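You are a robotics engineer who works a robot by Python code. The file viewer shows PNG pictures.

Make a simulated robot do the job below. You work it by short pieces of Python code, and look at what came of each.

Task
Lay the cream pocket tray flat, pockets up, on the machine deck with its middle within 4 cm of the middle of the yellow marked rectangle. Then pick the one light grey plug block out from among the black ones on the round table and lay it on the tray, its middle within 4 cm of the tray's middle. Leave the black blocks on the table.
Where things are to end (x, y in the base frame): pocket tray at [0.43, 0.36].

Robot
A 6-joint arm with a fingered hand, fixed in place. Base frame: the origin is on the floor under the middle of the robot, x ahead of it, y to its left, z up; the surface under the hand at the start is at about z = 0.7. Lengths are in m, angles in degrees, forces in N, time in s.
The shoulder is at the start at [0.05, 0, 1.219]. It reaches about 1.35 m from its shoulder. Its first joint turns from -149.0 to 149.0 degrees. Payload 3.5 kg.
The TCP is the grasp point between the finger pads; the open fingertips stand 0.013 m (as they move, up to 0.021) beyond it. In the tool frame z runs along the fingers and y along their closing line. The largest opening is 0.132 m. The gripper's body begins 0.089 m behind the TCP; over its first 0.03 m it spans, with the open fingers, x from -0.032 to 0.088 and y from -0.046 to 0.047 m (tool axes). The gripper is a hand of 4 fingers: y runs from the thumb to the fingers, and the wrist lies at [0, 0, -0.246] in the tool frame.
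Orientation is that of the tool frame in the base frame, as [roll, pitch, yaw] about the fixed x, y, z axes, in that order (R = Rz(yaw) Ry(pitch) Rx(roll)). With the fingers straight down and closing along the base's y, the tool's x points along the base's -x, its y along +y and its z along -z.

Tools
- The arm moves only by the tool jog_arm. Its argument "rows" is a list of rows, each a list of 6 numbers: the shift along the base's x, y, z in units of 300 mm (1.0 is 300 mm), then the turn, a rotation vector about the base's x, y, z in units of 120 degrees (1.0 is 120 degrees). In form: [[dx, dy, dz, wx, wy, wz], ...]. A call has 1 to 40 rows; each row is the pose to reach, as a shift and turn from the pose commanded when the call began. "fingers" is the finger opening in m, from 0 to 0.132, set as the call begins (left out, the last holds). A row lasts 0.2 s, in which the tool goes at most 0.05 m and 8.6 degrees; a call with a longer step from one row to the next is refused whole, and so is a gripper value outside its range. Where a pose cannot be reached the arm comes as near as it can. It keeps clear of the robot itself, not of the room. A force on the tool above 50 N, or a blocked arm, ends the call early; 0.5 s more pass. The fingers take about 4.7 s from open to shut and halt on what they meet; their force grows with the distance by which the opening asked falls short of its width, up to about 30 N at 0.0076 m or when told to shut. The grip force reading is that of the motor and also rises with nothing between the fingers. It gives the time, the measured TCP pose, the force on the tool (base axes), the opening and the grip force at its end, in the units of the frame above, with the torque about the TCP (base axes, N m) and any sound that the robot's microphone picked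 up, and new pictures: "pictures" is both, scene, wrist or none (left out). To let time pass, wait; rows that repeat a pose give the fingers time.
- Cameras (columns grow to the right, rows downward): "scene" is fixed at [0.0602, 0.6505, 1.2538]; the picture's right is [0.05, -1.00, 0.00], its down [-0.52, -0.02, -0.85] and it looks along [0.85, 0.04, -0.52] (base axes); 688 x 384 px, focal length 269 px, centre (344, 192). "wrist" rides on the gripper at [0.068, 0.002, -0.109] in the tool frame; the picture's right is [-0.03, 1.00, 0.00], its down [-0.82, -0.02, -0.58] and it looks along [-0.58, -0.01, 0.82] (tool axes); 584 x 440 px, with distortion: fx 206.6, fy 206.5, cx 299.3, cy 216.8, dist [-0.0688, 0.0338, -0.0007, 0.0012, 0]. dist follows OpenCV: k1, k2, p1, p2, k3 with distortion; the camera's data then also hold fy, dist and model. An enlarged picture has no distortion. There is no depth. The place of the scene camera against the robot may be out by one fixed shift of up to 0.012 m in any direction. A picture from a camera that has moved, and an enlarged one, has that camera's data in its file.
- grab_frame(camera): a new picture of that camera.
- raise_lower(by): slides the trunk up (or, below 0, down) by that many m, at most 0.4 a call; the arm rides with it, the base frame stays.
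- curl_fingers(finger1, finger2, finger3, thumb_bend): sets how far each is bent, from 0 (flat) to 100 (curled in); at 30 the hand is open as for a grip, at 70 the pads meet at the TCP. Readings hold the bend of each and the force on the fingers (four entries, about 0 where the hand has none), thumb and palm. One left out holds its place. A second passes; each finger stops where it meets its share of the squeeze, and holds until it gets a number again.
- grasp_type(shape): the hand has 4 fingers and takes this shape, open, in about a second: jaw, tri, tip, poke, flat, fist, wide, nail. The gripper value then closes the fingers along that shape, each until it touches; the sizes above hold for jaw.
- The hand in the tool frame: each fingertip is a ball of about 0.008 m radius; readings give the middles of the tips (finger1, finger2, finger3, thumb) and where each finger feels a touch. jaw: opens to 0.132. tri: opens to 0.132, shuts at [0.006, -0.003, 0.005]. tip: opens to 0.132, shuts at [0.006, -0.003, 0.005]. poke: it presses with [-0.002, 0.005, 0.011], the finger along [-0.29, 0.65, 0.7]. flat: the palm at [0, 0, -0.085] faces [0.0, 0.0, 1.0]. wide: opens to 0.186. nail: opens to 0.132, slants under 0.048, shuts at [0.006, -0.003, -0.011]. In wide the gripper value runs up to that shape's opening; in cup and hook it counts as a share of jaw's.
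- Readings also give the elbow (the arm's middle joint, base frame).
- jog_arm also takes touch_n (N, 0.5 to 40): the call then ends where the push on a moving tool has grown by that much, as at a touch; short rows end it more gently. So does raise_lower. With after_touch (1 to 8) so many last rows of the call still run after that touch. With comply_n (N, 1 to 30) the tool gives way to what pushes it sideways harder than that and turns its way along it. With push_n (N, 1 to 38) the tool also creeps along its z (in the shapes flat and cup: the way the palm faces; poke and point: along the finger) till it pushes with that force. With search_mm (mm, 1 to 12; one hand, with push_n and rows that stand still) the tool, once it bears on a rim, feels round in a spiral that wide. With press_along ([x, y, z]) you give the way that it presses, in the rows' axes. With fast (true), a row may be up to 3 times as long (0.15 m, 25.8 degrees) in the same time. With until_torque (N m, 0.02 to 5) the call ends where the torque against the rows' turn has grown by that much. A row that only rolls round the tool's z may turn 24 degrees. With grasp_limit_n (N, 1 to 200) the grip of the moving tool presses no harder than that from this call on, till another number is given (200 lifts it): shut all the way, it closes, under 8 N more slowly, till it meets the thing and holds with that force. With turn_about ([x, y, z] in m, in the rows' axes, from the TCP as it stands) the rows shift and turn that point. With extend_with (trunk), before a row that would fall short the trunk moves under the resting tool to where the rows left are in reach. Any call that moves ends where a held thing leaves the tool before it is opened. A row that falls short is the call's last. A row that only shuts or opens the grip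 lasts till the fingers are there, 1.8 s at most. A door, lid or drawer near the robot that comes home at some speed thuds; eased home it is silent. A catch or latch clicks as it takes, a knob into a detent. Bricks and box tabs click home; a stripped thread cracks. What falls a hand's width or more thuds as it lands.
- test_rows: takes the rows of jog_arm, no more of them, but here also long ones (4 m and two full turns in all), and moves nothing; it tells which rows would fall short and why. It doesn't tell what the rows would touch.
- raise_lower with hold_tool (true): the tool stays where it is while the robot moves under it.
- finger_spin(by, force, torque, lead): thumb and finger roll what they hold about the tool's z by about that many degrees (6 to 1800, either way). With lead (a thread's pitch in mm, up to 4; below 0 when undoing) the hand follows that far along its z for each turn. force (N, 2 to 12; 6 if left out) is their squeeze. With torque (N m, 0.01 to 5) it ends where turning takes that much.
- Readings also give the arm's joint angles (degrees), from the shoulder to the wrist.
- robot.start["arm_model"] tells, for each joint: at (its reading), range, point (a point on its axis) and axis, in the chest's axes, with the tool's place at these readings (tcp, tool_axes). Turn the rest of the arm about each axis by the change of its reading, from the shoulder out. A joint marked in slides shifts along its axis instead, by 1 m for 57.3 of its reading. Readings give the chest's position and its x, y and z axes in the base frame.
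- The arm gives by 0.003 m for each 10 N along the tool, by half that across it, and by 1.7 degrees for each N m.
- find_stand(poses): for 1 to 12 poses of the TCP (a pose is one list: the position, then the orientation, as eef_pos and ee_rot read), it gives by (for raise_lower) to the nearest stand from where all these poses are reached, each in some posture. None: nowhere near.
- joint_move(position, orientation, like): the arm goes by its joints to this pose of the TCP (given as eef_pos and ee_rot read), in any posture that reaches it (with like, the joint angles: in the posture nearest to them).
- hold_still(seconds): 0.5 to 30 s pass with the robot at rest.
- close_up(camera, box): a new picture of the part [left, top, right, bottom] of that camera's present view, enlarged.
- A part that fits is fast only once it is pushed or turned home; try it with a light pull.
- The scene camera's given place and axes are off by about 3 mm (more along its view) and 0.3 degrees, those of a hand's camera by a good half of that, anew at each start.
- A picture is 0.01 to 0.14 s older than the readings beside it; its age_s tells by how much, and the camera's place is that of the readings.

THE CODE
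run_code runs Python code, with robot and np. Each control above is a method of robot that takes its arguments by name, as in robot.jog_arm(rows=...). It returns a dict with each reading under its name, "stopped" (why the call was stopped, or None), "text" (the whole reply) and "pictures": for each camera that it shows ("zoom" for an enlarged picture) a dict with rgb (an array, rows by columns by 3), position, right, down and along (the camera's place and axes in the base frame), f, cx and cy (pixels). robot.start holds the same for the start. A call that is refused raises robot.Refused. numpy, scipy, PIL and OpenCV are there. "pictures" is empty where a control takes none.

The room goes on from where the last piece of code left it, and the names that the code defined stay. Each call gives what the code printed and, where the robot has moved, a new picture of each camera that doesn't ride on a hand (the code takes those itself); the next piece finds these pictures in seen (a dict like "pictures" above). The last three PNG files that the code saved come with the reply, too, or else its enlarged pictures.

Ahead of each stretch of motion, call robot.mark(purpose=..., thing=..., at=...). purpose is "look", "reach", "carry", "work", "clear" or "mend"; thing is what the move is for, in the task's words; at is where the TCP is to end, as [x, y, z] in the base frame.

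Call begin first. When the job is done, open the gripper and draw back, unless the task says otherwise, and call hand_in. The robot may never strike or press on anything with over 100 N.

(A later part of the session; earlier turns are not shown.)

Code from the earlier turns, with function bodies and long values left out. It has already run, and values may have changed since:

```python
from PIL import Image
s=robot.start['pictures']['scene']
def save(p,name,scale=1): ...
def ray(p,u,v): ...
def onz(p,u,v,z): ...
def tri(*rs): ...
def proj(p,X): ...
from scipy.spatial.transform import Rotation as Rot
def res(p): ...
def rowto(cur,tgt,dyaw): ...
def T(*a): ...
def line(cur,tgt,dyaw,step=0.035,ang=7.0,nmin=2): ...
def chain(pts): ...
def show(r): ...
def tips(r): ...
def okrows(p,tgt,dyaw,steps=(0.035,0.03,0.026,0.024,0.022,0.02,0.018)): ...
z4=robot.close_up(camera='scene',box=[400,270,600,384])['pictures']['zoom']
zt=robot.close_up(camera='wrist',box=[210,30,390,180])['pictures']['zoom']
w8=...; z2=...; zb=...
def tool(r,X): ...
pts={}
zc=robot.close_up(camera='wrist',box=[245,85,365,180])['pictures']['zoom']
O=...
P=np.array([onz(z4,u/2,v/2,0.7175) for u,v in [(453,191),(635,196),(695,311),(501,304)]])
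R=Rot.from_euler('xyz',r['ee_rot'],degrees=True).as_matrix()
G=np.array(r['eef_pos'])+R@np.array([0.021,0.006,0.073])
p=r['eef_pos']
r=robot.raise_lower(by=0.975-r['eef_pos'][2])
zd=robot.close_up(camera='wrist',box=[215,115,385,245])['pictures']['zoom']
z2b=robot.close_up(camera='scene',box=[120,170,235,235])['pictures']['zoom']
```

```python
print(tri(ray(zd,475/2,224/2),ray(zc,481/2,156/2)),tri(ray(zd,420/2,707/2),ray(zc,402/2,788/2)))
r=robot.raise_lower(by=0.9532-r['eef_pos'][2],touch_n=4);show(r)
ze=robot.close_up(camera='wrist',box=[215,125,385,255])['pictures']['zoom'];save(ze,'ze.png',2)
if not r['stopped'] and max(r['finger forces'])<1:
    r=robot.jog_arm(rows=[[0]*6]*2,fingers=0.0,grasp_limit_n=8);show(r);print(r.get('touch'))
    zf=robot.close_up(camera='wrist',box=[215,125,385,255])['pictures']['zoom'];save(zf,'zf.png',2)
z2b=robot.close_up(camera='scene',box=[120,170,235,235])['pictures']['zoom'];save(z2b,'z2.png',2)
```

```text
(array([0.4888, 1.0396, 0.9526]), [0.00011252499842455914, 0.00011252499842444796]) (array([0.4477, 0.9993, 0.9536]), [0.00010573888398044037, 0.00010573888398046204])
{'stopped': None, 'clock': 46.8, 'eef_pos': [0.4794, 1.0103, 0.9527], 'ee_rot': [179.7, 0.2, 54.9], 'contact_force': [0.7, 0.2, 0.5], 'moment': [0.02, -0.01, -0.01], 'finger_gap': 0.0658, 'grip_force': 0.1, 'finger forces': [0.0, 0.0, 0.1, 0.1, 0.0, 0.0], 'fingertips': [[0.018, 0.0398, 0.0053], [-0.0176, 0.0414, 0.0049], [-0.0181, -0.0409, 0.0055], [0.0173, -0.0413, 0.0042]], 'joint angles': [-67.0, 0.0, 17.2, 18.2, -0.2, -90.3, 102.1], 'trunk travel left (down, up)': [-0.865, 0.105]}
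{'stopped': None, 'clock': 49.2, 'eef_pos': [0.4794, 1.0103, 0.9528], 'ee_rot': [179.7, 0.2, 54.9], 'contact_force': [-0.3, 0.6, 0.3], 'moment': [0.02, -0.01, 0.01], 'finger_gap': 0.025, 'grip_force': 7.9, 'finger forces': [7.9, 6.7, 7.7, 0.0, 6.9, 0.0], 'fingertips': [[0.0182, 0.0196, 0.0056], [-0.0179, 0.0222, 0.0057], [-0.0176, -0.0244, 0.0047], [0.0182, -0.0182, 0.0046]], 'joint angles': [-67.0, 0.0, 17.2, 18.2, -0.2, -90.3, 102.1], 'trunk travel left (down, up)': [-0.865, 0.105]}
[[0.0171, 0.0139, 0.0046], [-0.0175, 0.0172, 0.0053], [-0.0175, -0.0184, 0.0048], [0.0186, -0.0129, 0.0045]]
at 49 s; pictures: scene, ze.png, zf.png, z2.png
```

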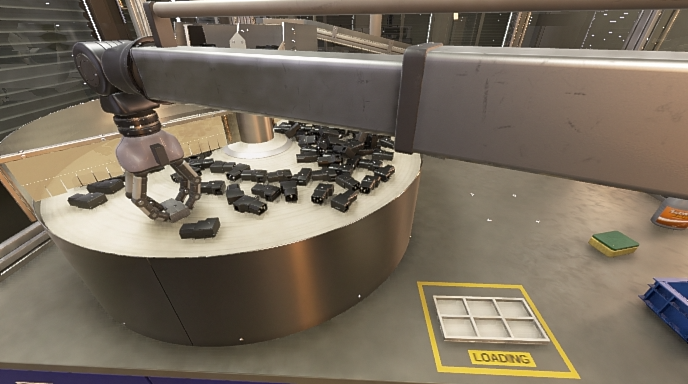

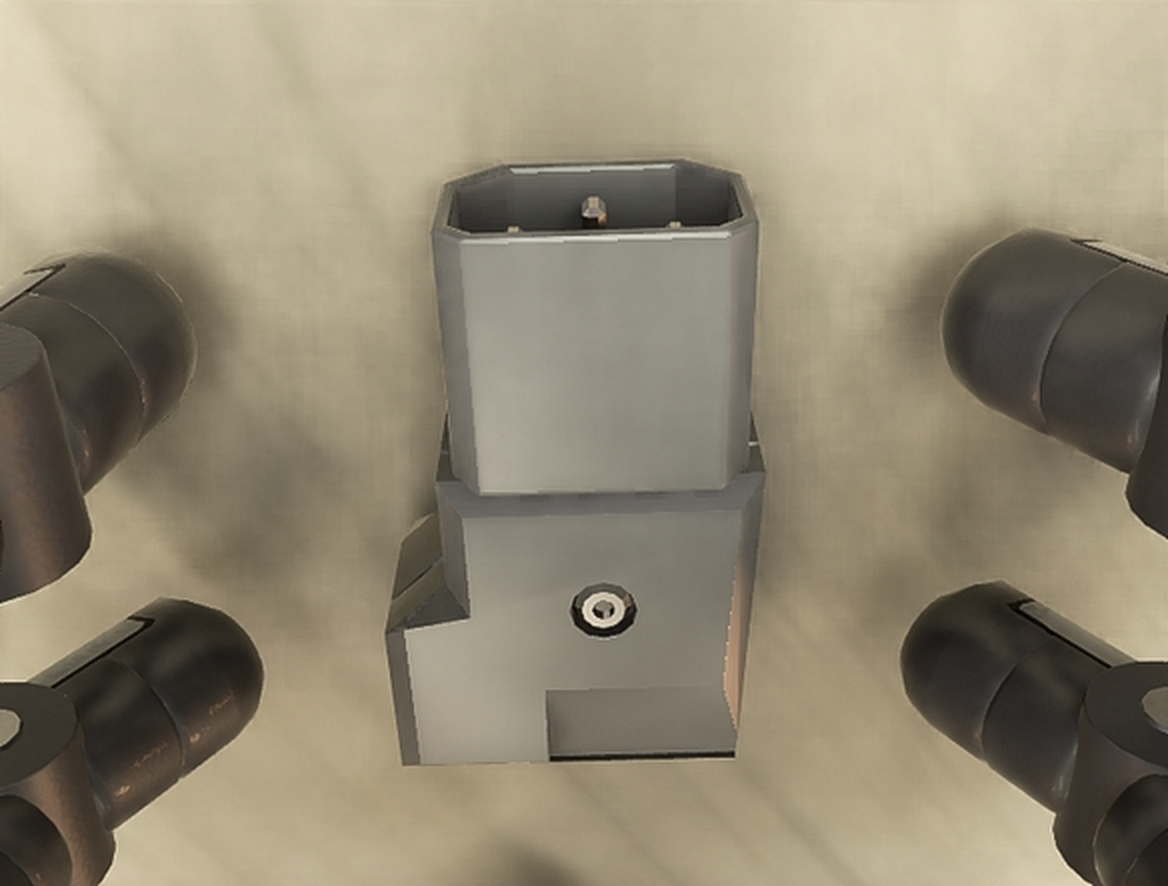

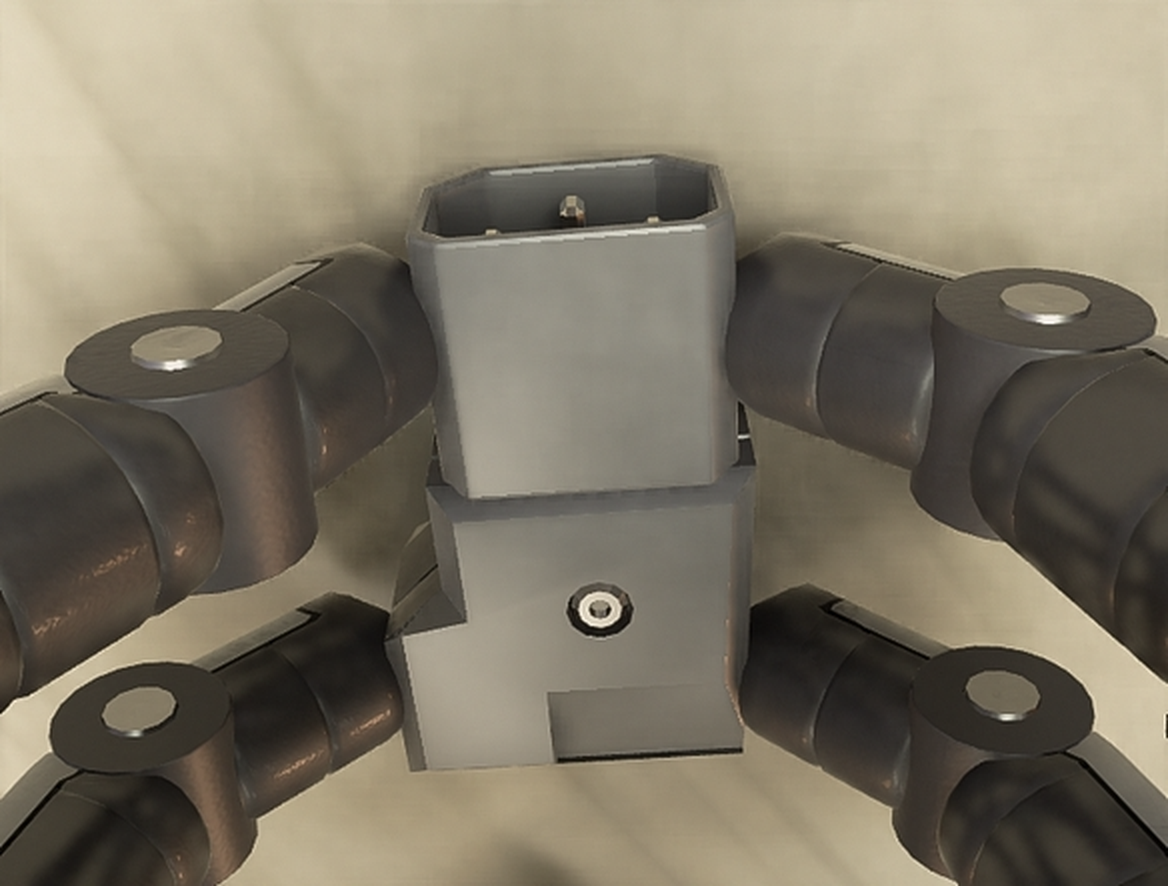

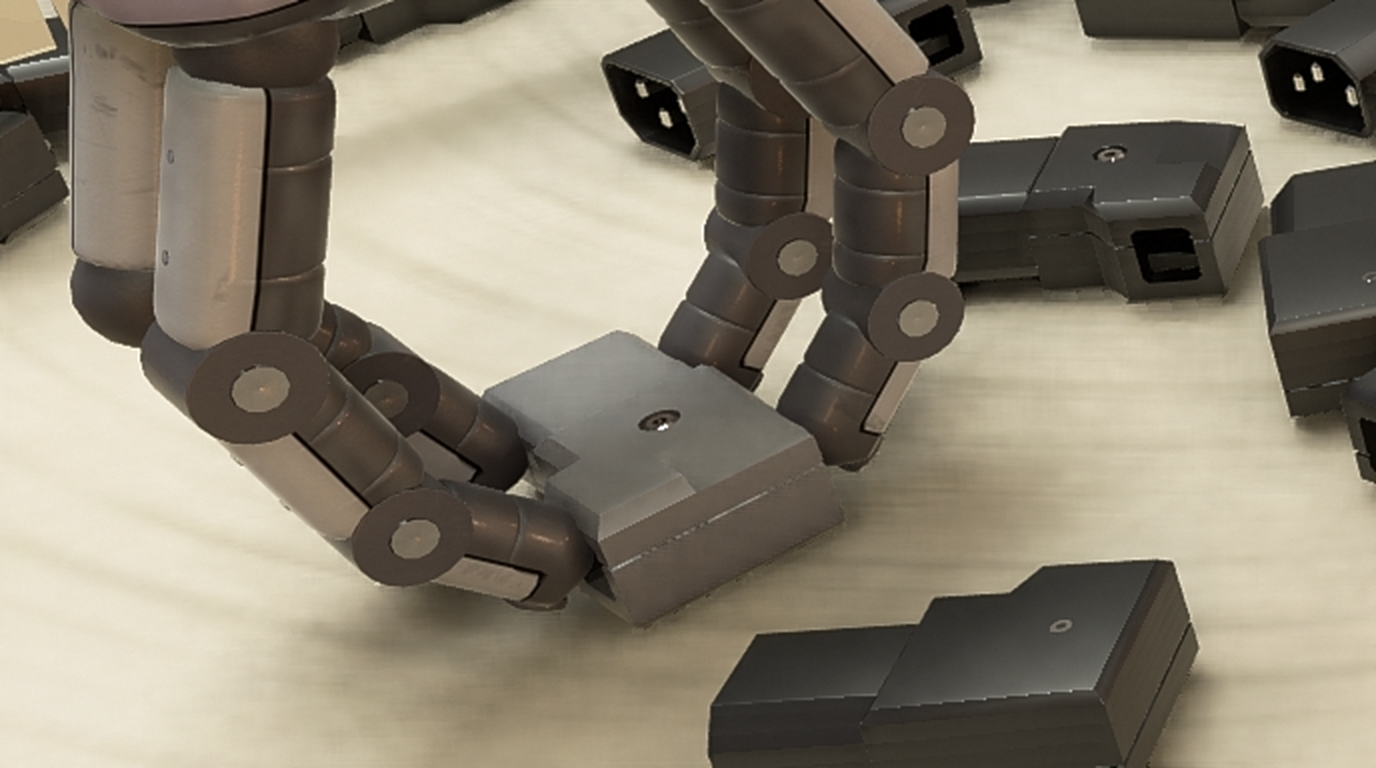

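```python
def blockpose(z,r,px):
    zt_={'hl':0.0,'hr':0.0,'tl':-0.0005,'tr':-0.0005}
    Q={k:tool(r,onz(z,u/2,v/2,r['eef_pos'][2]-zt_[k]))[:2] for k,(u,v) in px.items()}
    e=(Q['hr']-Q['hl'])+(Q['tr']-Q['tl']);e/=np.linalg.norm(e);l=np.array([e[1],-e[0]])
    L=((Q['tl']+Q['tr'])/2-(Q['hl']+Q['hr'])/2)@l
    c=(Q['hl']+Q['hr'])/2+l*L/2+e*0.0007
    print(Q,'len',L,'wid',(Q['hr']-Q['hl'])@e,'centre',c,'ang',np.degrees(np.arctan2(l[1],l[0])))
    return c,np.degrees(np.arctan2(l[1],l[0]))
bc,ba=blockpose(zf,r,dict(hl=(411,771),hr=(743,753),tl=(440,246),tr=(706,227)))
# tool angle a (about downward z) = base yaw - a
yawT=90.0+ba
Rt=Rot.from_euler('xyz',[180,0,yawT],degrees=True).as_matrix()
tgt=np.array([0.4535,0.3610])-(Rt@np.r_[bc,0])[:2];print(tgt,yawT)
robot.mark(purpose='carry',thing='light grey plug block',at=[float(tgt[0]),float(tgt[1]),0.73])
r=robot.raise_lower(by=0.055);show(r)
assert not r['stopped'] and r['finger_gap']>0.02
rows=okrows(r['eef_pos'],tgt,yawT-r['ee_rot'][2])
if rows:
    r=robot.jog_arm(rows=rows,pictures='wrist');show(r)
    save(r['pictures']['wrist'],'w9.png',2)
```

```text
{'hl': array([-0.0282, -0.018 ]), 'hr': array([-0.0267,  0.0172]), 'tl': array([ 0.029, -0.01 ]), 'tr': array([0.03  , 0.0117])} len 0.056799977562613534 wid 0.03514646543408512 centre [ 0.001  -0.0009] ang -2.5141466504193364
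[0.4544 0.36  ] 87.48585334958067
{'stopped': None, 'clock': 50.5, 'eef_pos': [0.48, 1.0107, 1.0089], 'ee_rot': [179.7, 0.2, 54.9], 'contact_force': [1.3, 0.6, -0.5], 'moment': [0.01, 0.02, 0.02], 'finger_gap': 0.0249, 'grip_force': 7.9, 'finger forces': [7.7, 6.7, 7.8, 0.1, 6.7, 0.0], 'fingertips': [[0.0182, 0.0196, 0.0056], [-0.0179, 0.0222, 0.0057], [-0.0176, -0.0244, 0.0047], [0.0182, -0.0182, 0.0046]], 'joint angles': [-67.0, 0.0, 17.2, 18.2, -0.1, -90.3, 102.1], 'trunk travel left (down, up)': [-0.92, 0.05]}
0.035 21 would fall short: row 16, 17, 18, 19 (row 16: the arm can't take that pose from this postu
0.03 24 would fall short: row 16, 17, 18 (row 16: the arm can't take that pose from this posture; 
0.026 28 would fall short: row 16, 25, 26 (row 16: the arm can't take that pose from this posture; 
0.024 30 would fall short: row 16, 25, 26 (row 16: the arm can't take that pose from this posture; 
0.022 32 every row is in reach
{'stopped': None, 'clock': 57.5, 'eef_pos': [0.4545, 0.3584, 1.0095], 'ee_rot': [179.7, 0.4, 87.1], 'contact_force': [-0.1, 0.9, -0.4], 'moment': [-0.04, 0.05, 0.0], 'finger_gap': 0.0249, 'grip_force': 8.2, 'finger forces': [7.8, 6.6, 7.7, 0.0, 6.7, 0.0], 'fingertips': [[0.0182, 0.0196, 0.0056], [-0.0179, 0.0222, 0.0057], [-0.0176, -0.0244, 0.0047], [0.0182, -0.0182, 0.0046]], 'joint angles': [-41.7, 0.0, 1.3, 2.2, -0.4, -90.1, 44.6], 'trunk travel left (down, up)': [-0.92, 0.05]}
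at 57 s; pictures: scene, w9.png
```

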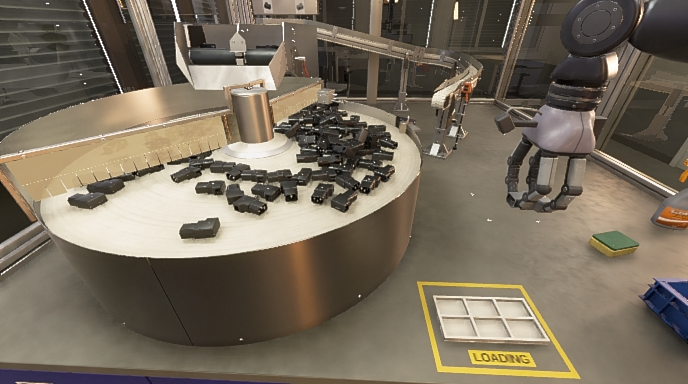

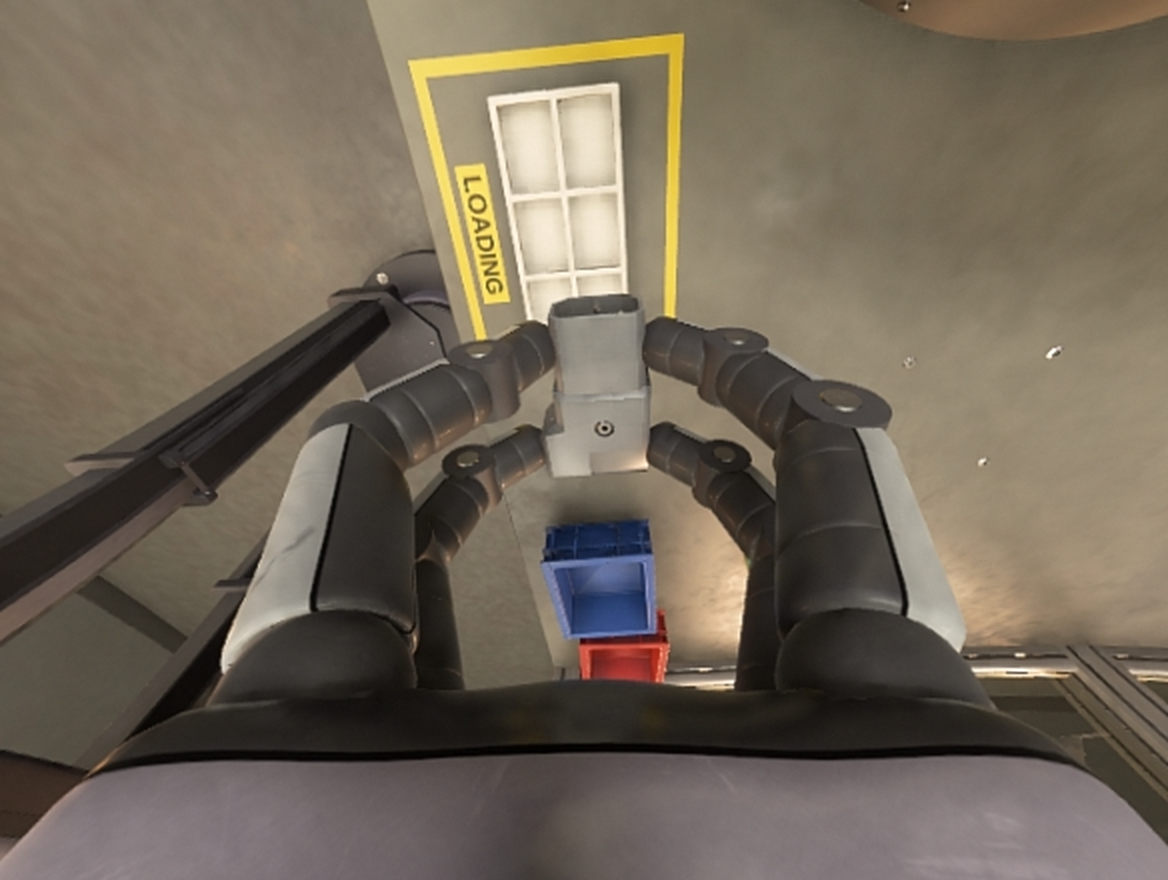

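```python
r=robot.raise_lower(by=0.75-r['eef_pos'][2]);show(r)
zg=robot.close_up(camera='wrist',box=[215,125,385,255])['pictures']['zoom'];save(zg,'zg.png',2)
zh=robot.close_up(camera='wrist',box=[150,95,400,285])['pictures']['zoom'];save(zh,'zh.png',2)
z5=robot.close_up(camera='scene',box=[430,270,560,345])['pictures']['zoom'];save(z5,'z5.png',2)
```

```text
{'stopped': None, 'clock': 61.0, 'eef_pos': [0.4549, 0.3583, 0.749], 'ee_rot': [179.8, -0.1, 87.0], 'contact_force': [-0.1, -1.1, -0.7], 'moment': [0.03, -0.03, 0.0], 'finger_gap': 0.0249, 'grip_force': 8.2, 'finger forces': [7.8, 6.7, 7.7, 0.1, 6.8, 0.1], 'fingertips': [[0.0182, 0.0196, 0.0056], [-0.0179, 0.0222, 0.0057], [-0.0176, -0.0244, 0.0047], [0.0182, -0.0182, 0.0046]], 'joint angles': [-41.5, 0.0, 1.3, 2.1, 0.0, -89.8, 44.5], 'trunk travel left (down, up)': [-0.66, 0.31]}
at 61 s; pictures: scene, zg.png, zh.png, z5.png
```

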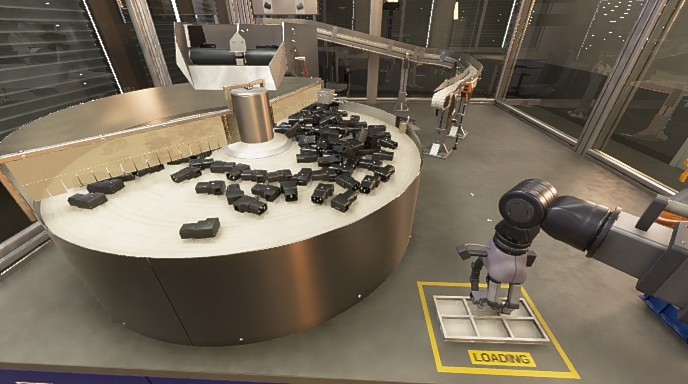

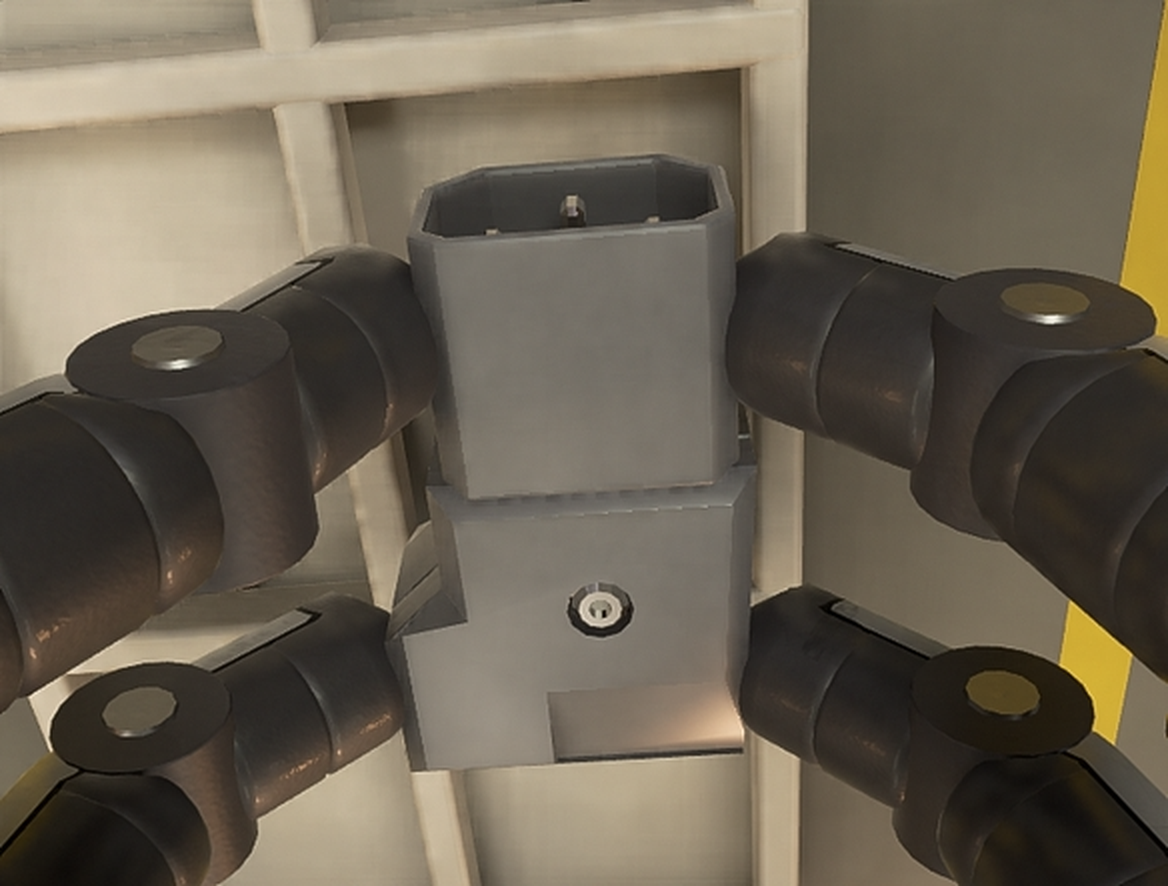

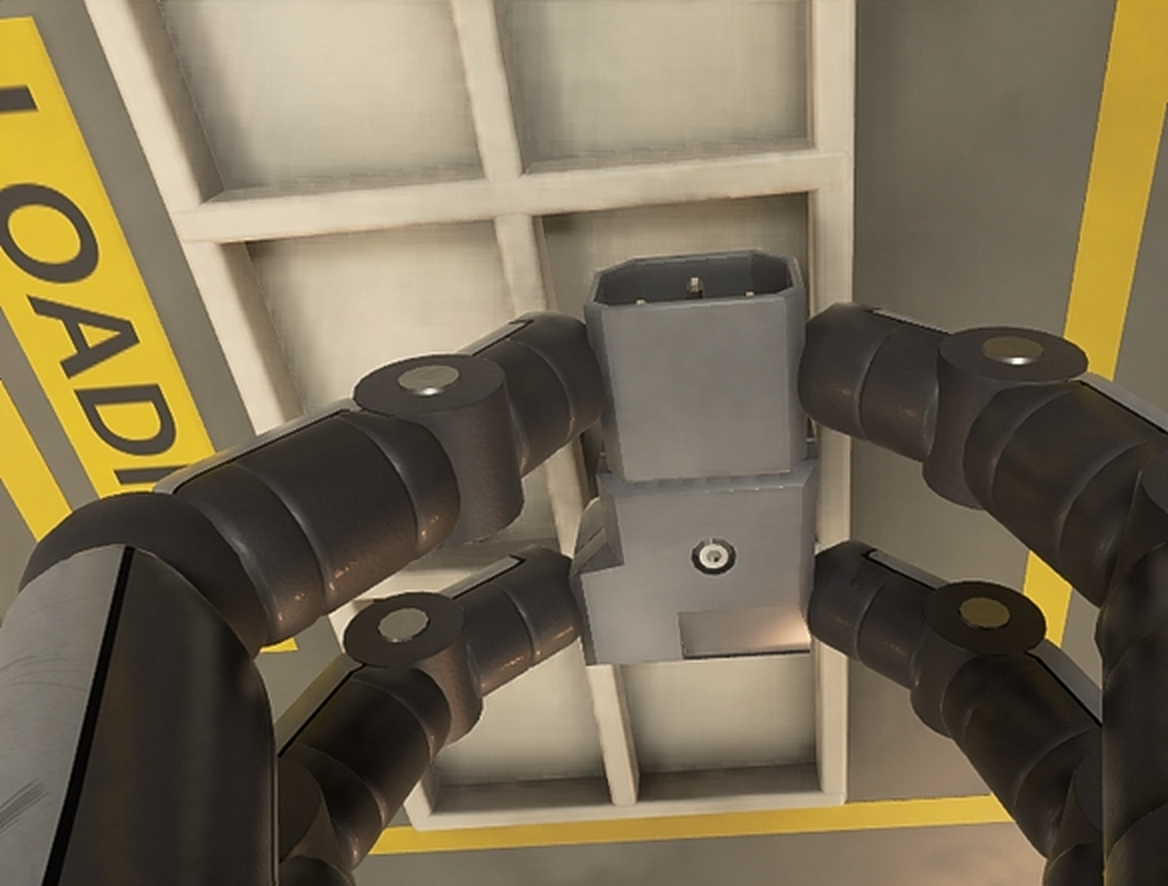

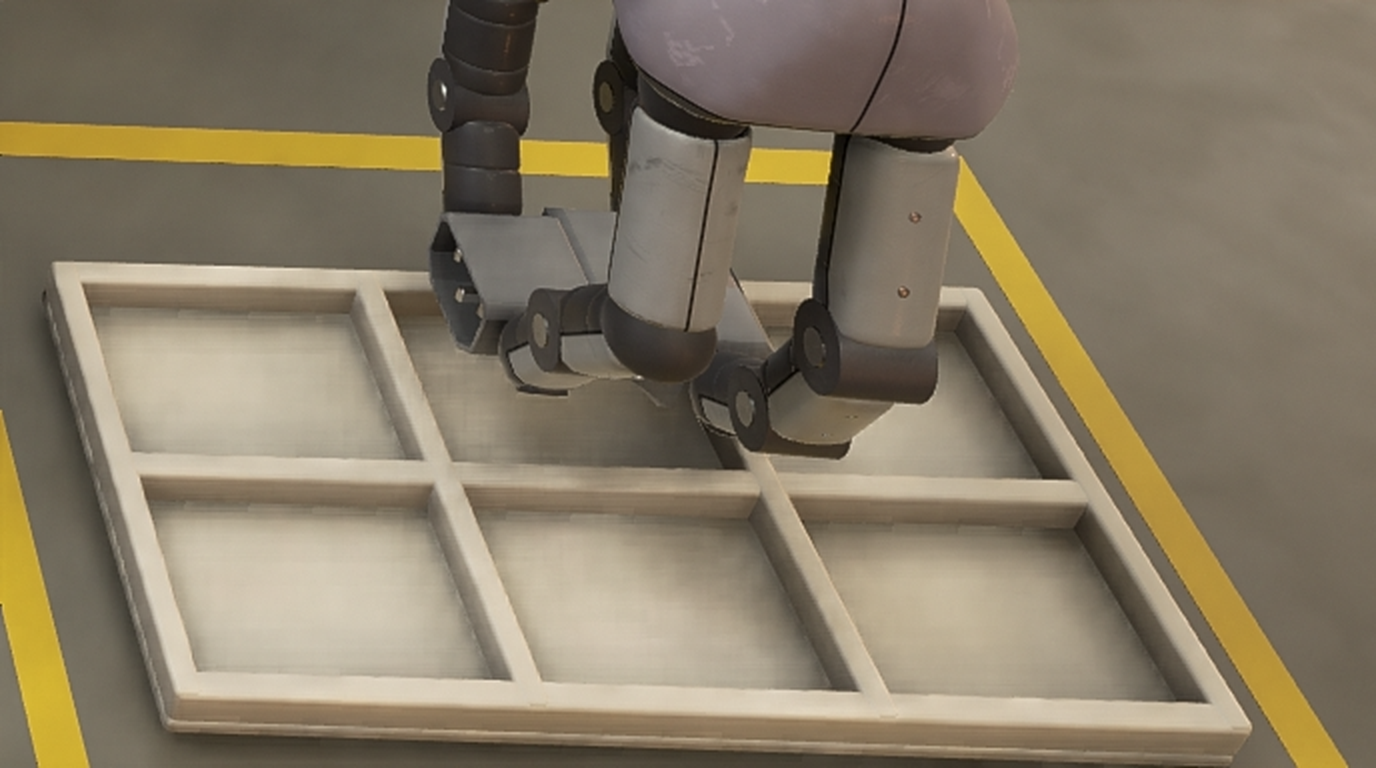

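```python
A=onz(zg,329/2,102/2,.7175);B_=onz(zg,749/2,67/2,.7175);A2=onz(zg,466/2,885/2,.7175);B2=onz(zg,757/2,885/2,.7175)
print(A,B_,A2,B2)
l=(A+B_)/2-(A2+B2)/2;l/=np.linalg.norm(l)
PC=(A+B_)/2-l*0.031;print('pocket',PC,np.degrees(np.arctan2(l[1],l[0])))
print('rib near',onz(zg,150/2,644/2,.7175))
R=Rot.from_euler('xyz',r['ee_rot'],degrees=True).as_matrix()
BC=np.array(r['eef_pos'])+R@np.r_[bc,0.018];print('block',BC,r['ee_rot'][2]-ba)
print('nose top corner',tri(ray(zg,706/2,227/2),ray(z5,445/2,213/2)))
print('pocket corner',tri(ray(zg,749/2,67/2),ray(z5,382/2,291/2)),tri(ray(zg,329/2,102/2),ray(z5,450/2,462/2)))
```

```text
[0.4333 0.3919 0.7175] [0.4748 0.392  0.7175] [0.4333 0.2824 0.7175] [0.4752 0.279  0.7175]
pocket [0.4541 0.3609 0.7175] 90.10538762196002
rib near [0.3988 0.3283 0.7175]
block [0.4541 0.3593 0.731 ] 89.51414665041933
nose top corner (array([0.4674, 0.3879, 0.7542]), [0.0013080913375916599, 0.0013080913375915462])
pocket corner (array([0.4742, 0.391 , 0.7192]), [0.0013560137075997122, 0.001356013707599636]) (array([0.4329, 0.3903, 0.7176]), [0.0015659173887188009, 0.0015659173887187885])
at 61 s; pictures: none, as the robot has not moved
```

```python
r=robot.jog_arm(rows=[[0,0.0017/0.3,0,0,0,0.5/120]]);show(r)
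r=robot.raise_lower(by=0.729-r['eef_pos'][2],touch_n=2.5);show(r);print(r.get('touch'))
zg=robot.close_up(camera='wrist',box=[215,125,385,255])['pictures']['zoom'];save(zg,'zg.png',2)
z5=robot.close_up(camera='scene',box=[430,270,560,345])['pictures']['zoom'];save(z5,'z5.png',2)
R=Rot.from_euler('xyz',r['ee_rot'],degrees=True).as_matrix()
print('block',np.array(r['eef_pos'])+R@np.r_[bc,0.018],r['ee_rot'][2]-ba)
```

```text
{'stopped': None, 'clock': 61.4, 'eef_pos': [0.4558, 0.3607, 0.7489], 'ee_rot': [179.9, -0.1, 87.6], 'contact_force': [0.3, 0.0, -1.2], 'moment': [0.0, -0.02, -0.03], 'finger_gap': 0.0249, 'grip_force': 7.9, 'finger forces': [7.7, 6.6, 7.7, 0.0, 6.9, 0.1], 'fingertips': [[0.0182, 0.0196, 0.0056], [-0.0179, 0.0222, 0.0057], [-0.0176, -0.0244, 0.0047], [0.0182, -0.0182, 0.0046]], 'joint angles': [-41.7, 0.0, 1.4, 2.2, 0.0, -89.8, 44.1], 'trunk travel left (down, up)': [-0.66, 0.31]}
{'stopped': None, 'clock': 63.2, 'eef_pos': [0.4546, 0.3592, 0.7293], 'ee_rot': [179.9, -0.1, 87.5], 'contact_force': [0.1, -0.6, -0.2], 'moment': [0.01, 0.03, 0.0], 'finger_gap': 0.0256, 'grip_force': 8.0, 'finger forces': [8.5, 7.5, 8.2, 0.1, 7.6, 0.1], 'fingertips': [[0.0182, 0.0196, 0.0056], [-0.0179, 0.0229, 0.0052], [-0.0176, -0.0244, 0.0047], [0.0182, -0.0182, 0.0046]], 'joint angles': [-41.7, 0.0, 1.4, 2.2, 0.0, -89.8, 44.1], 'trunk travel left (down, up)': [-0.64, 0.33]}
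[[0.0181, 0.0149, 0.005], [-0.018, 0.0167, 0.0038], [-0.0184, -0.0179, 0.0051], [0.0191, -0.012, 0.0045]]
block [0.4537 0.3602 0.7113] 90.01414665041933
at 63 s; pictures: scene, zg.png, z5.png
```

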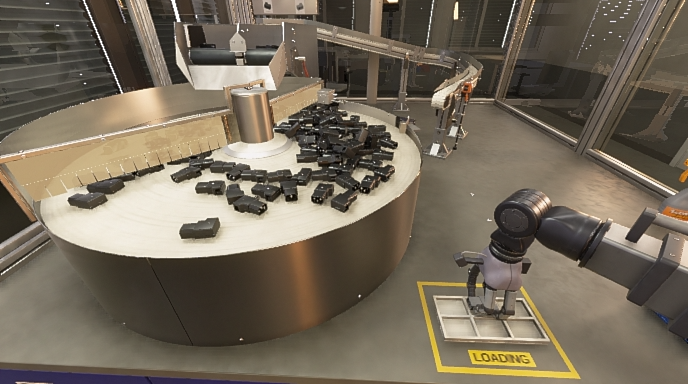

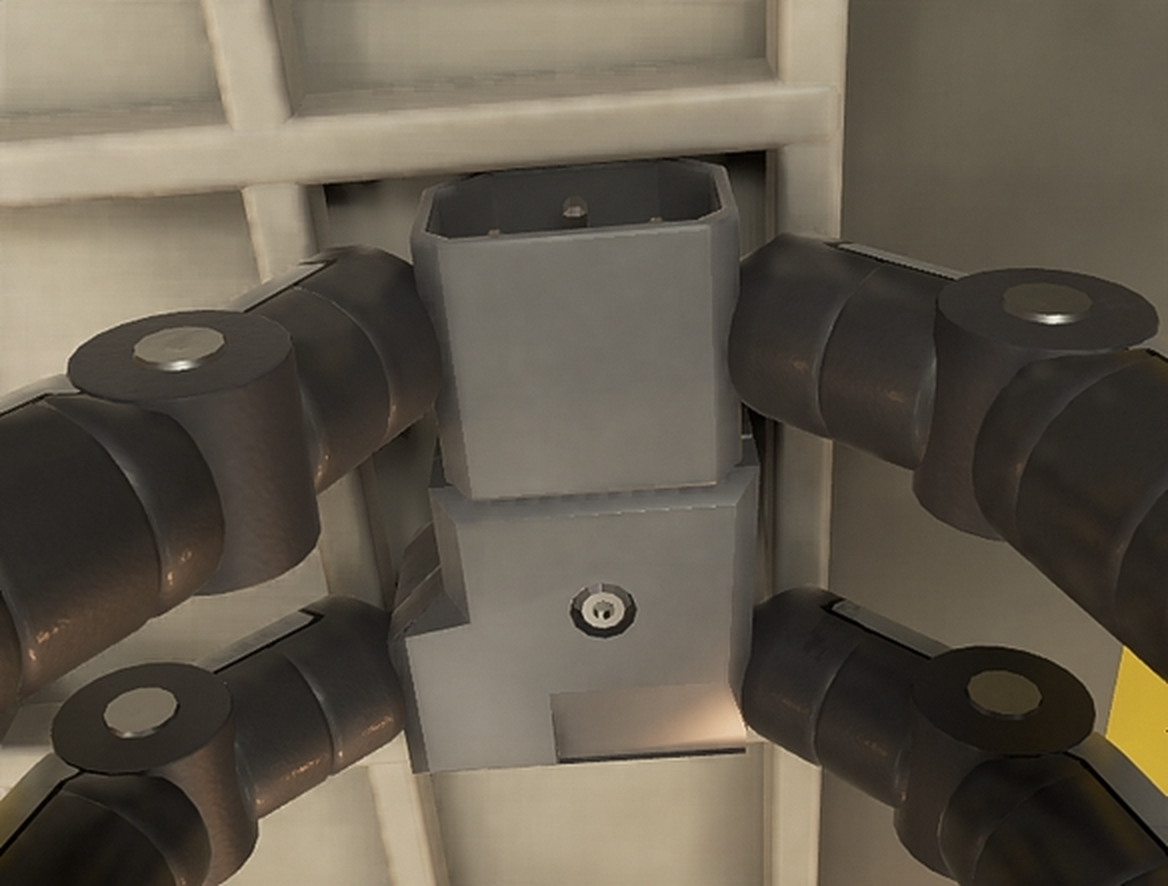

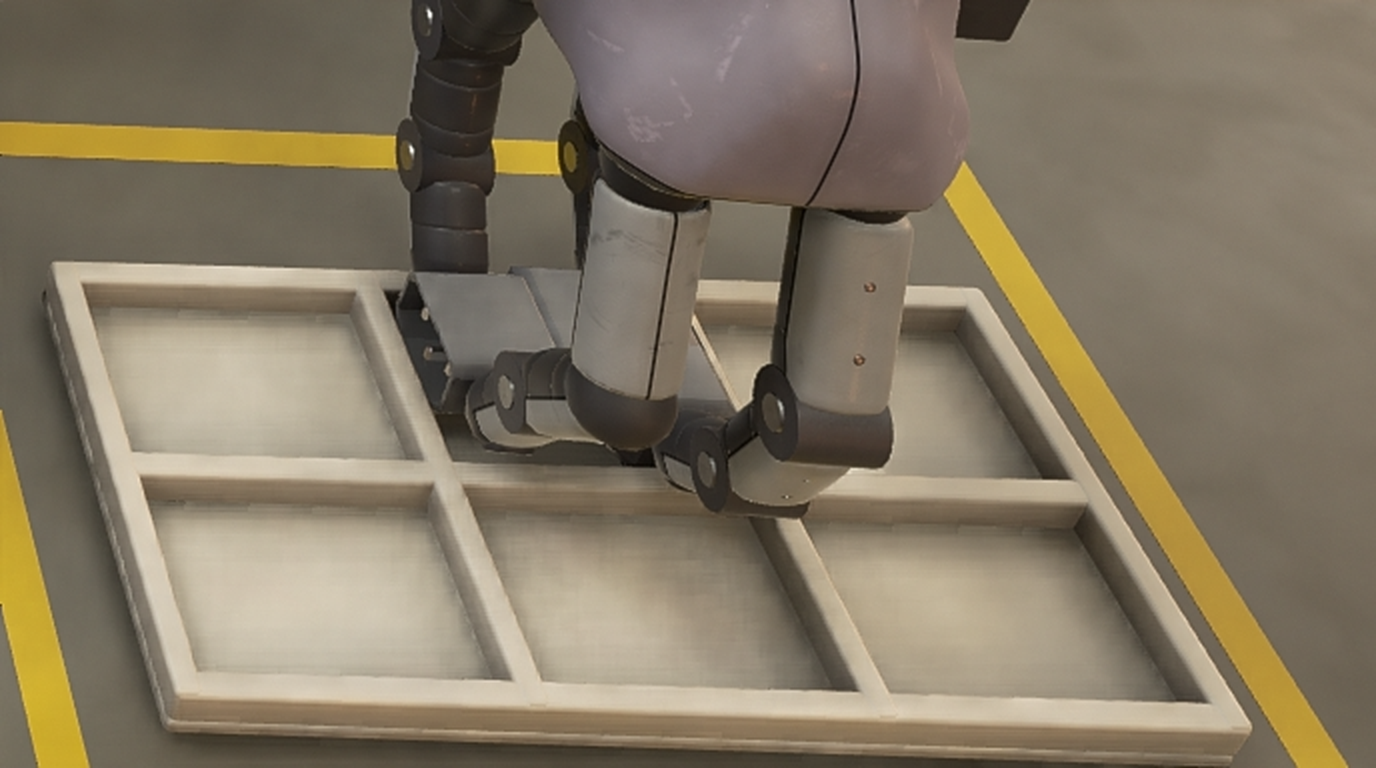

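```python
robot.mark(purpose='clear',thing='light grey plug block',at=[0.455,0.36,0.90])
r=robot.jog_arm(rows=[[0]*6],fingers=0.05);show(r)
assert max(r['finger forces'])<3 and r['finger_gap']>0.044
r=robot.raise_lower(by=0.90-r['eef_pos'][2]);show(r)
wf=robot.grab_frame(camera='wrist')['pictures']['wrist']
zi=robot.close_up(camera='wrist',box=[150,0,420,215])['pictures']['zoom'];save(zi,'zi.png',2)
z5=robot.close_up(camera='scene',box=[430,270,560,345])['pictures']['zoom'];save(z5,'z5.png',2)
sf=robot.grab_frame(camera='scene')['pictures']['scene']
Image.fromarray(np.vstack([s['rgb'],sf['rgb']]).astype(np.uint8)).resize((1032,1152),Image.LANCZOS).save('cmp.png')
```

```text
{'stopped': None, 'clock': 64.7, 'eef_pos': [0.4545, 0.3592, 0.7295], 'ee_rot': [179.9, -0.1, 87.5], 'contact_force': [0.8, 0.3, 0.5], 'moment': [0.0, -0.04, 0.04], 'finger_gap': 0.0503, 'grip_force': 0.0, 'finger forces': [0.0, 0.0, 0.1, 0.0, 0.1, 0.0], 'fingertips': [[0.0186, 0.0337, 0.0057], [-0.0176, 0.0333, 0.0046], [-0.0179, -0.0341, 0.0051], [0.0176, -0.0333, 0.0045]], 'joint angles': [-41.7, 0.0, 1.4, 2.2, 0.0, -89.8, 44.1], 'trunk travel left (down, up)': [-0.64, 0.33]}
{'stopped': None, 'clock': 67.1, 'eef_pos': [0.4549, 0.3609, 0.8987], 'ee_rot': [179.9, -0.1, 87.6], 'contact_force': [0.4, -0.4, 0.1], 'moment': [-0.06, 0.01, -0.01], 'finger_gap': 0.05, 'grip_force': 0.0, 'finger forces': [0.0, 0.1, 0.0, 0.1, 0.1, 0.0], 'fingertips': [[0.0186, 0.0337, 0.0057], [-0.0176, 0.0333, 0.0046], [-0.0181, -0.0329, 0.0051], [0.0176, -0.0333, 0.0045]], 'joint angles': [-41.7, 0.0, 1.4, 2.2, 0.0, -89.8, 44.2], 'trunk travel left (down, up)': [-0.811, 0.159]}
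at 67 s; pictures: scene, zi.png, z5.png, cmp.png
```

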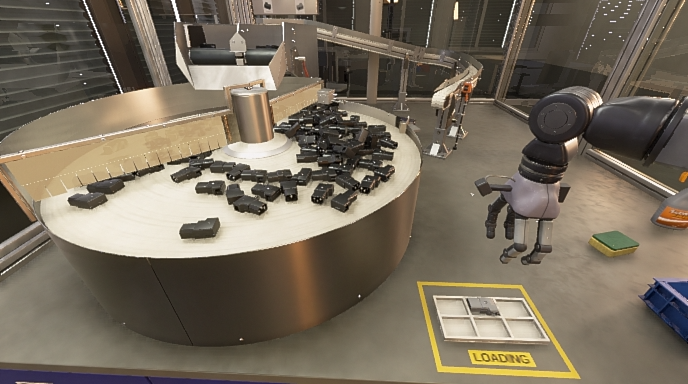

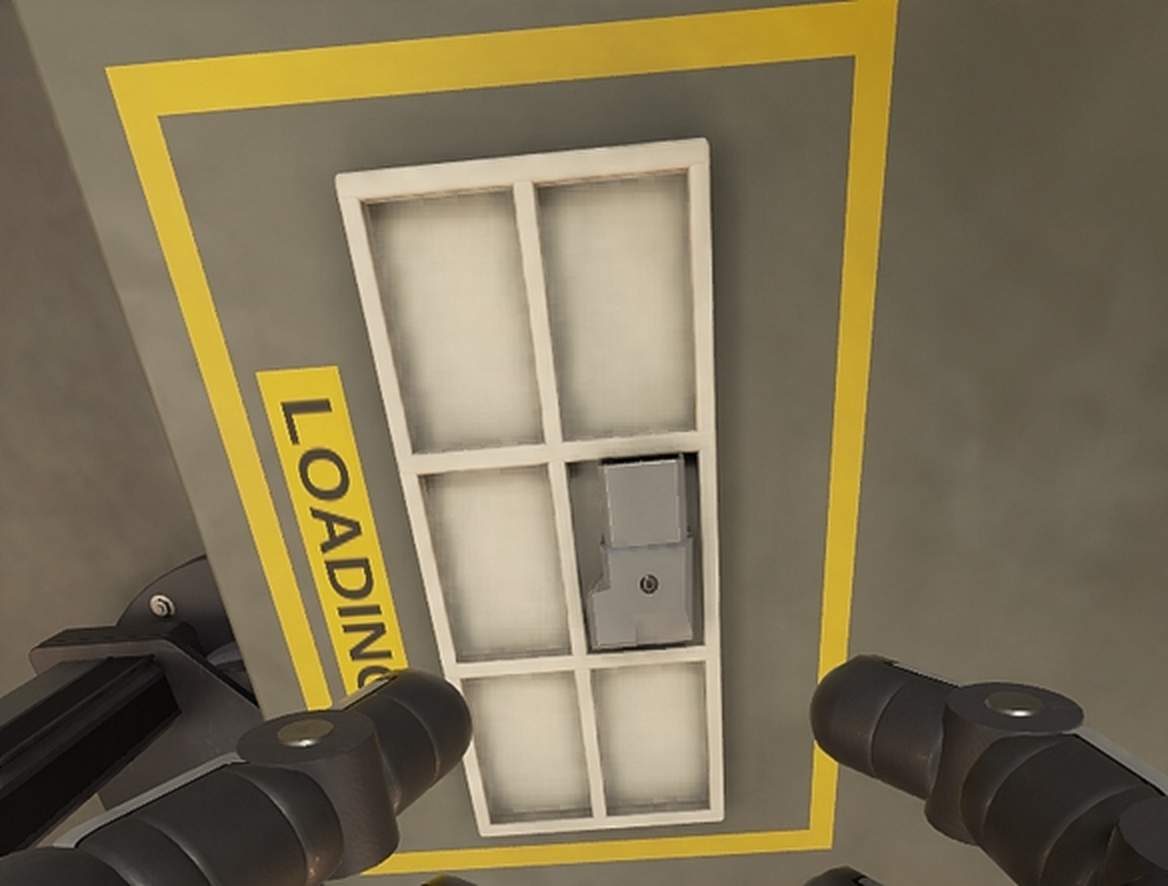

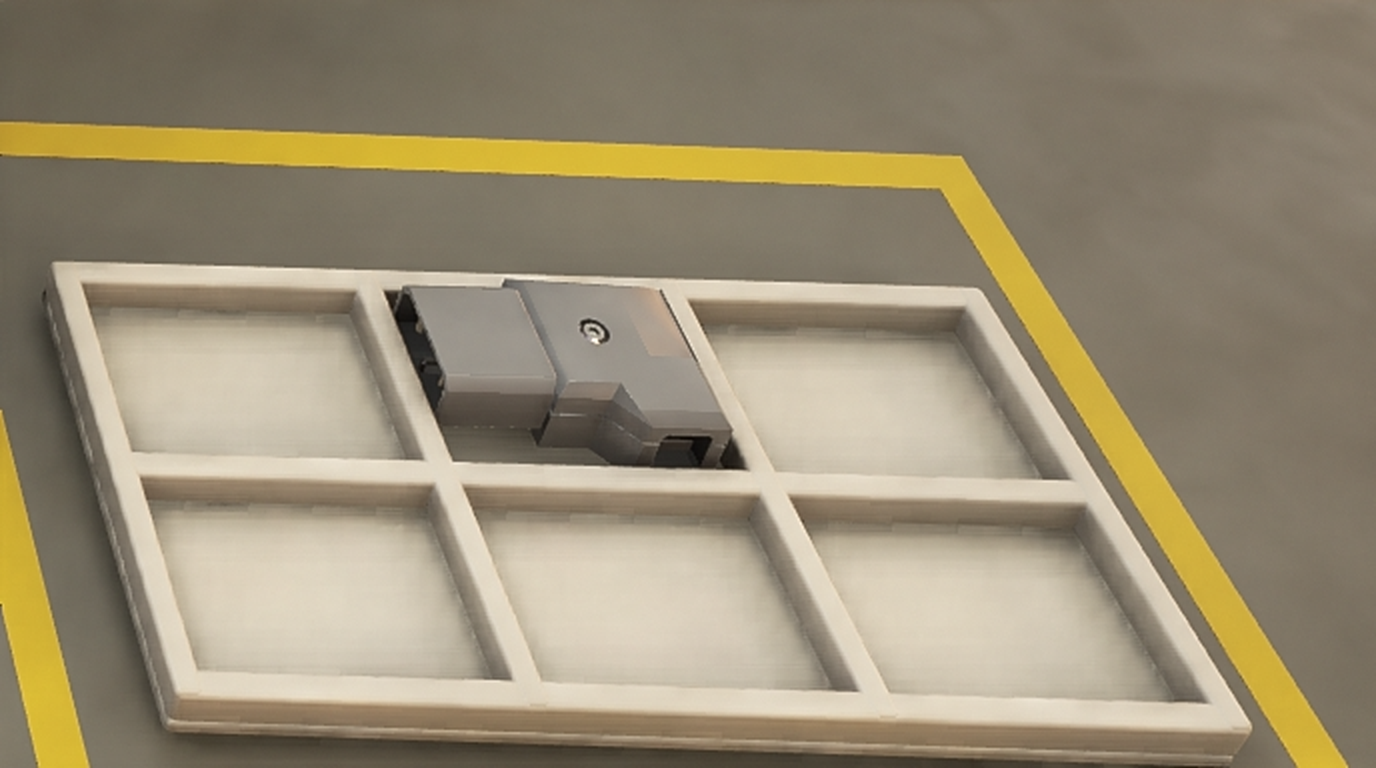

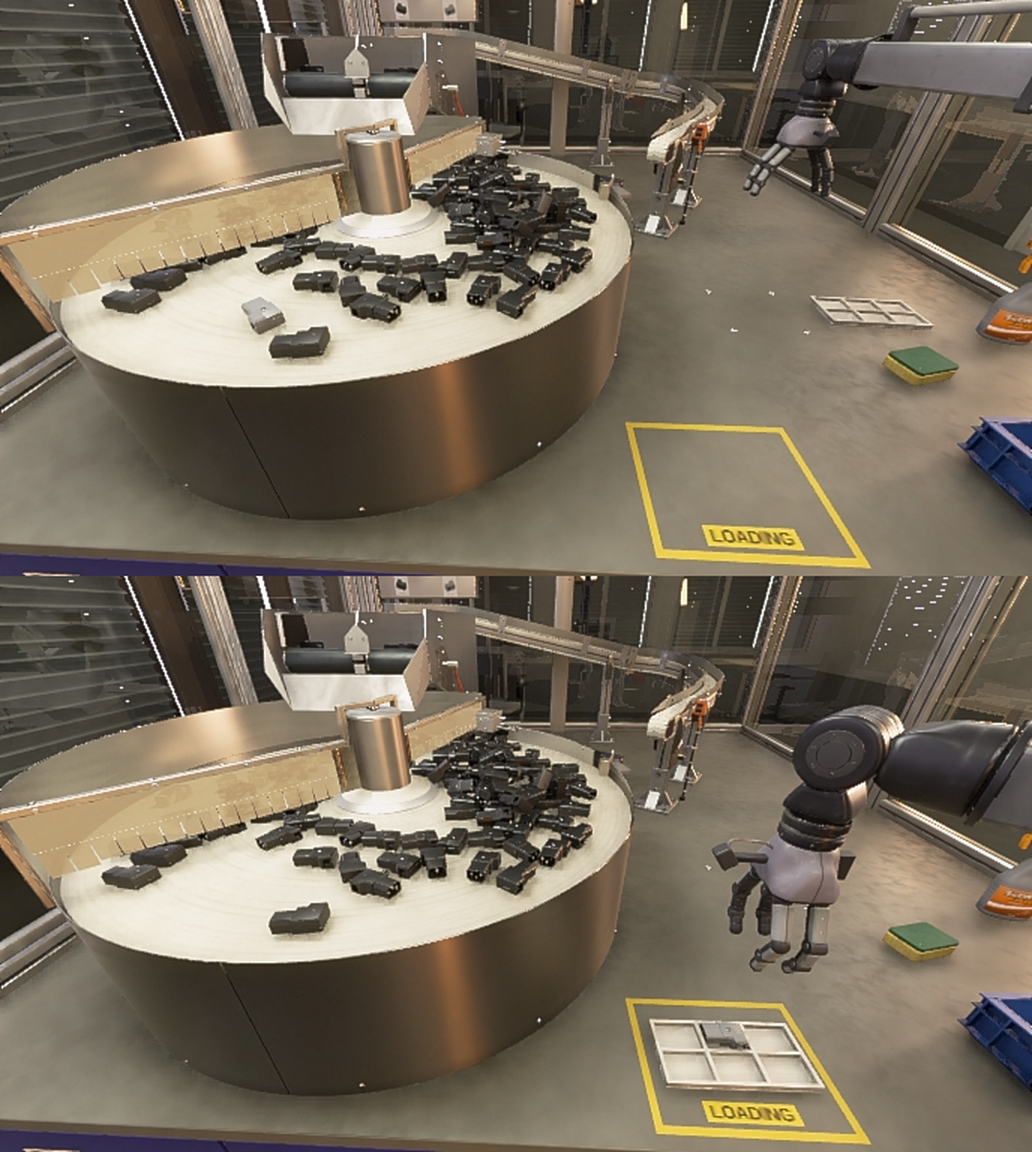

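```python
Tm=np.mean([onz(zi,u/2,v/2,.7175) for u,v in [(335,174),(709,137),(724,821),(479,837)]],0)
Rm=np.mean([onz(zi,u/2,v/2,.70) for u,v in [(106,68),(832,849)]],0)
Bm=np.mean([onz(zi,u/2,v/2,.724) for u,v in [(600,465),(684,459),(693,641),(595,648)]],0)
print(Tm,Rm,Bm,np.linalg.norm((Tm-Rm)[:2]),np.linalg.norm((Tm-Bm)[:2]))
```

```text
[0.4299 0.3603 0.7175] [0.4247 0.36   0.7   ] [0.4552 0.3621 0.724 ] 0.005236594013427474 0.0253189983503648
at 67 s; pictures: none, as the robot has not moved
```

Request:
hand_in()

```text
Handed in.
```

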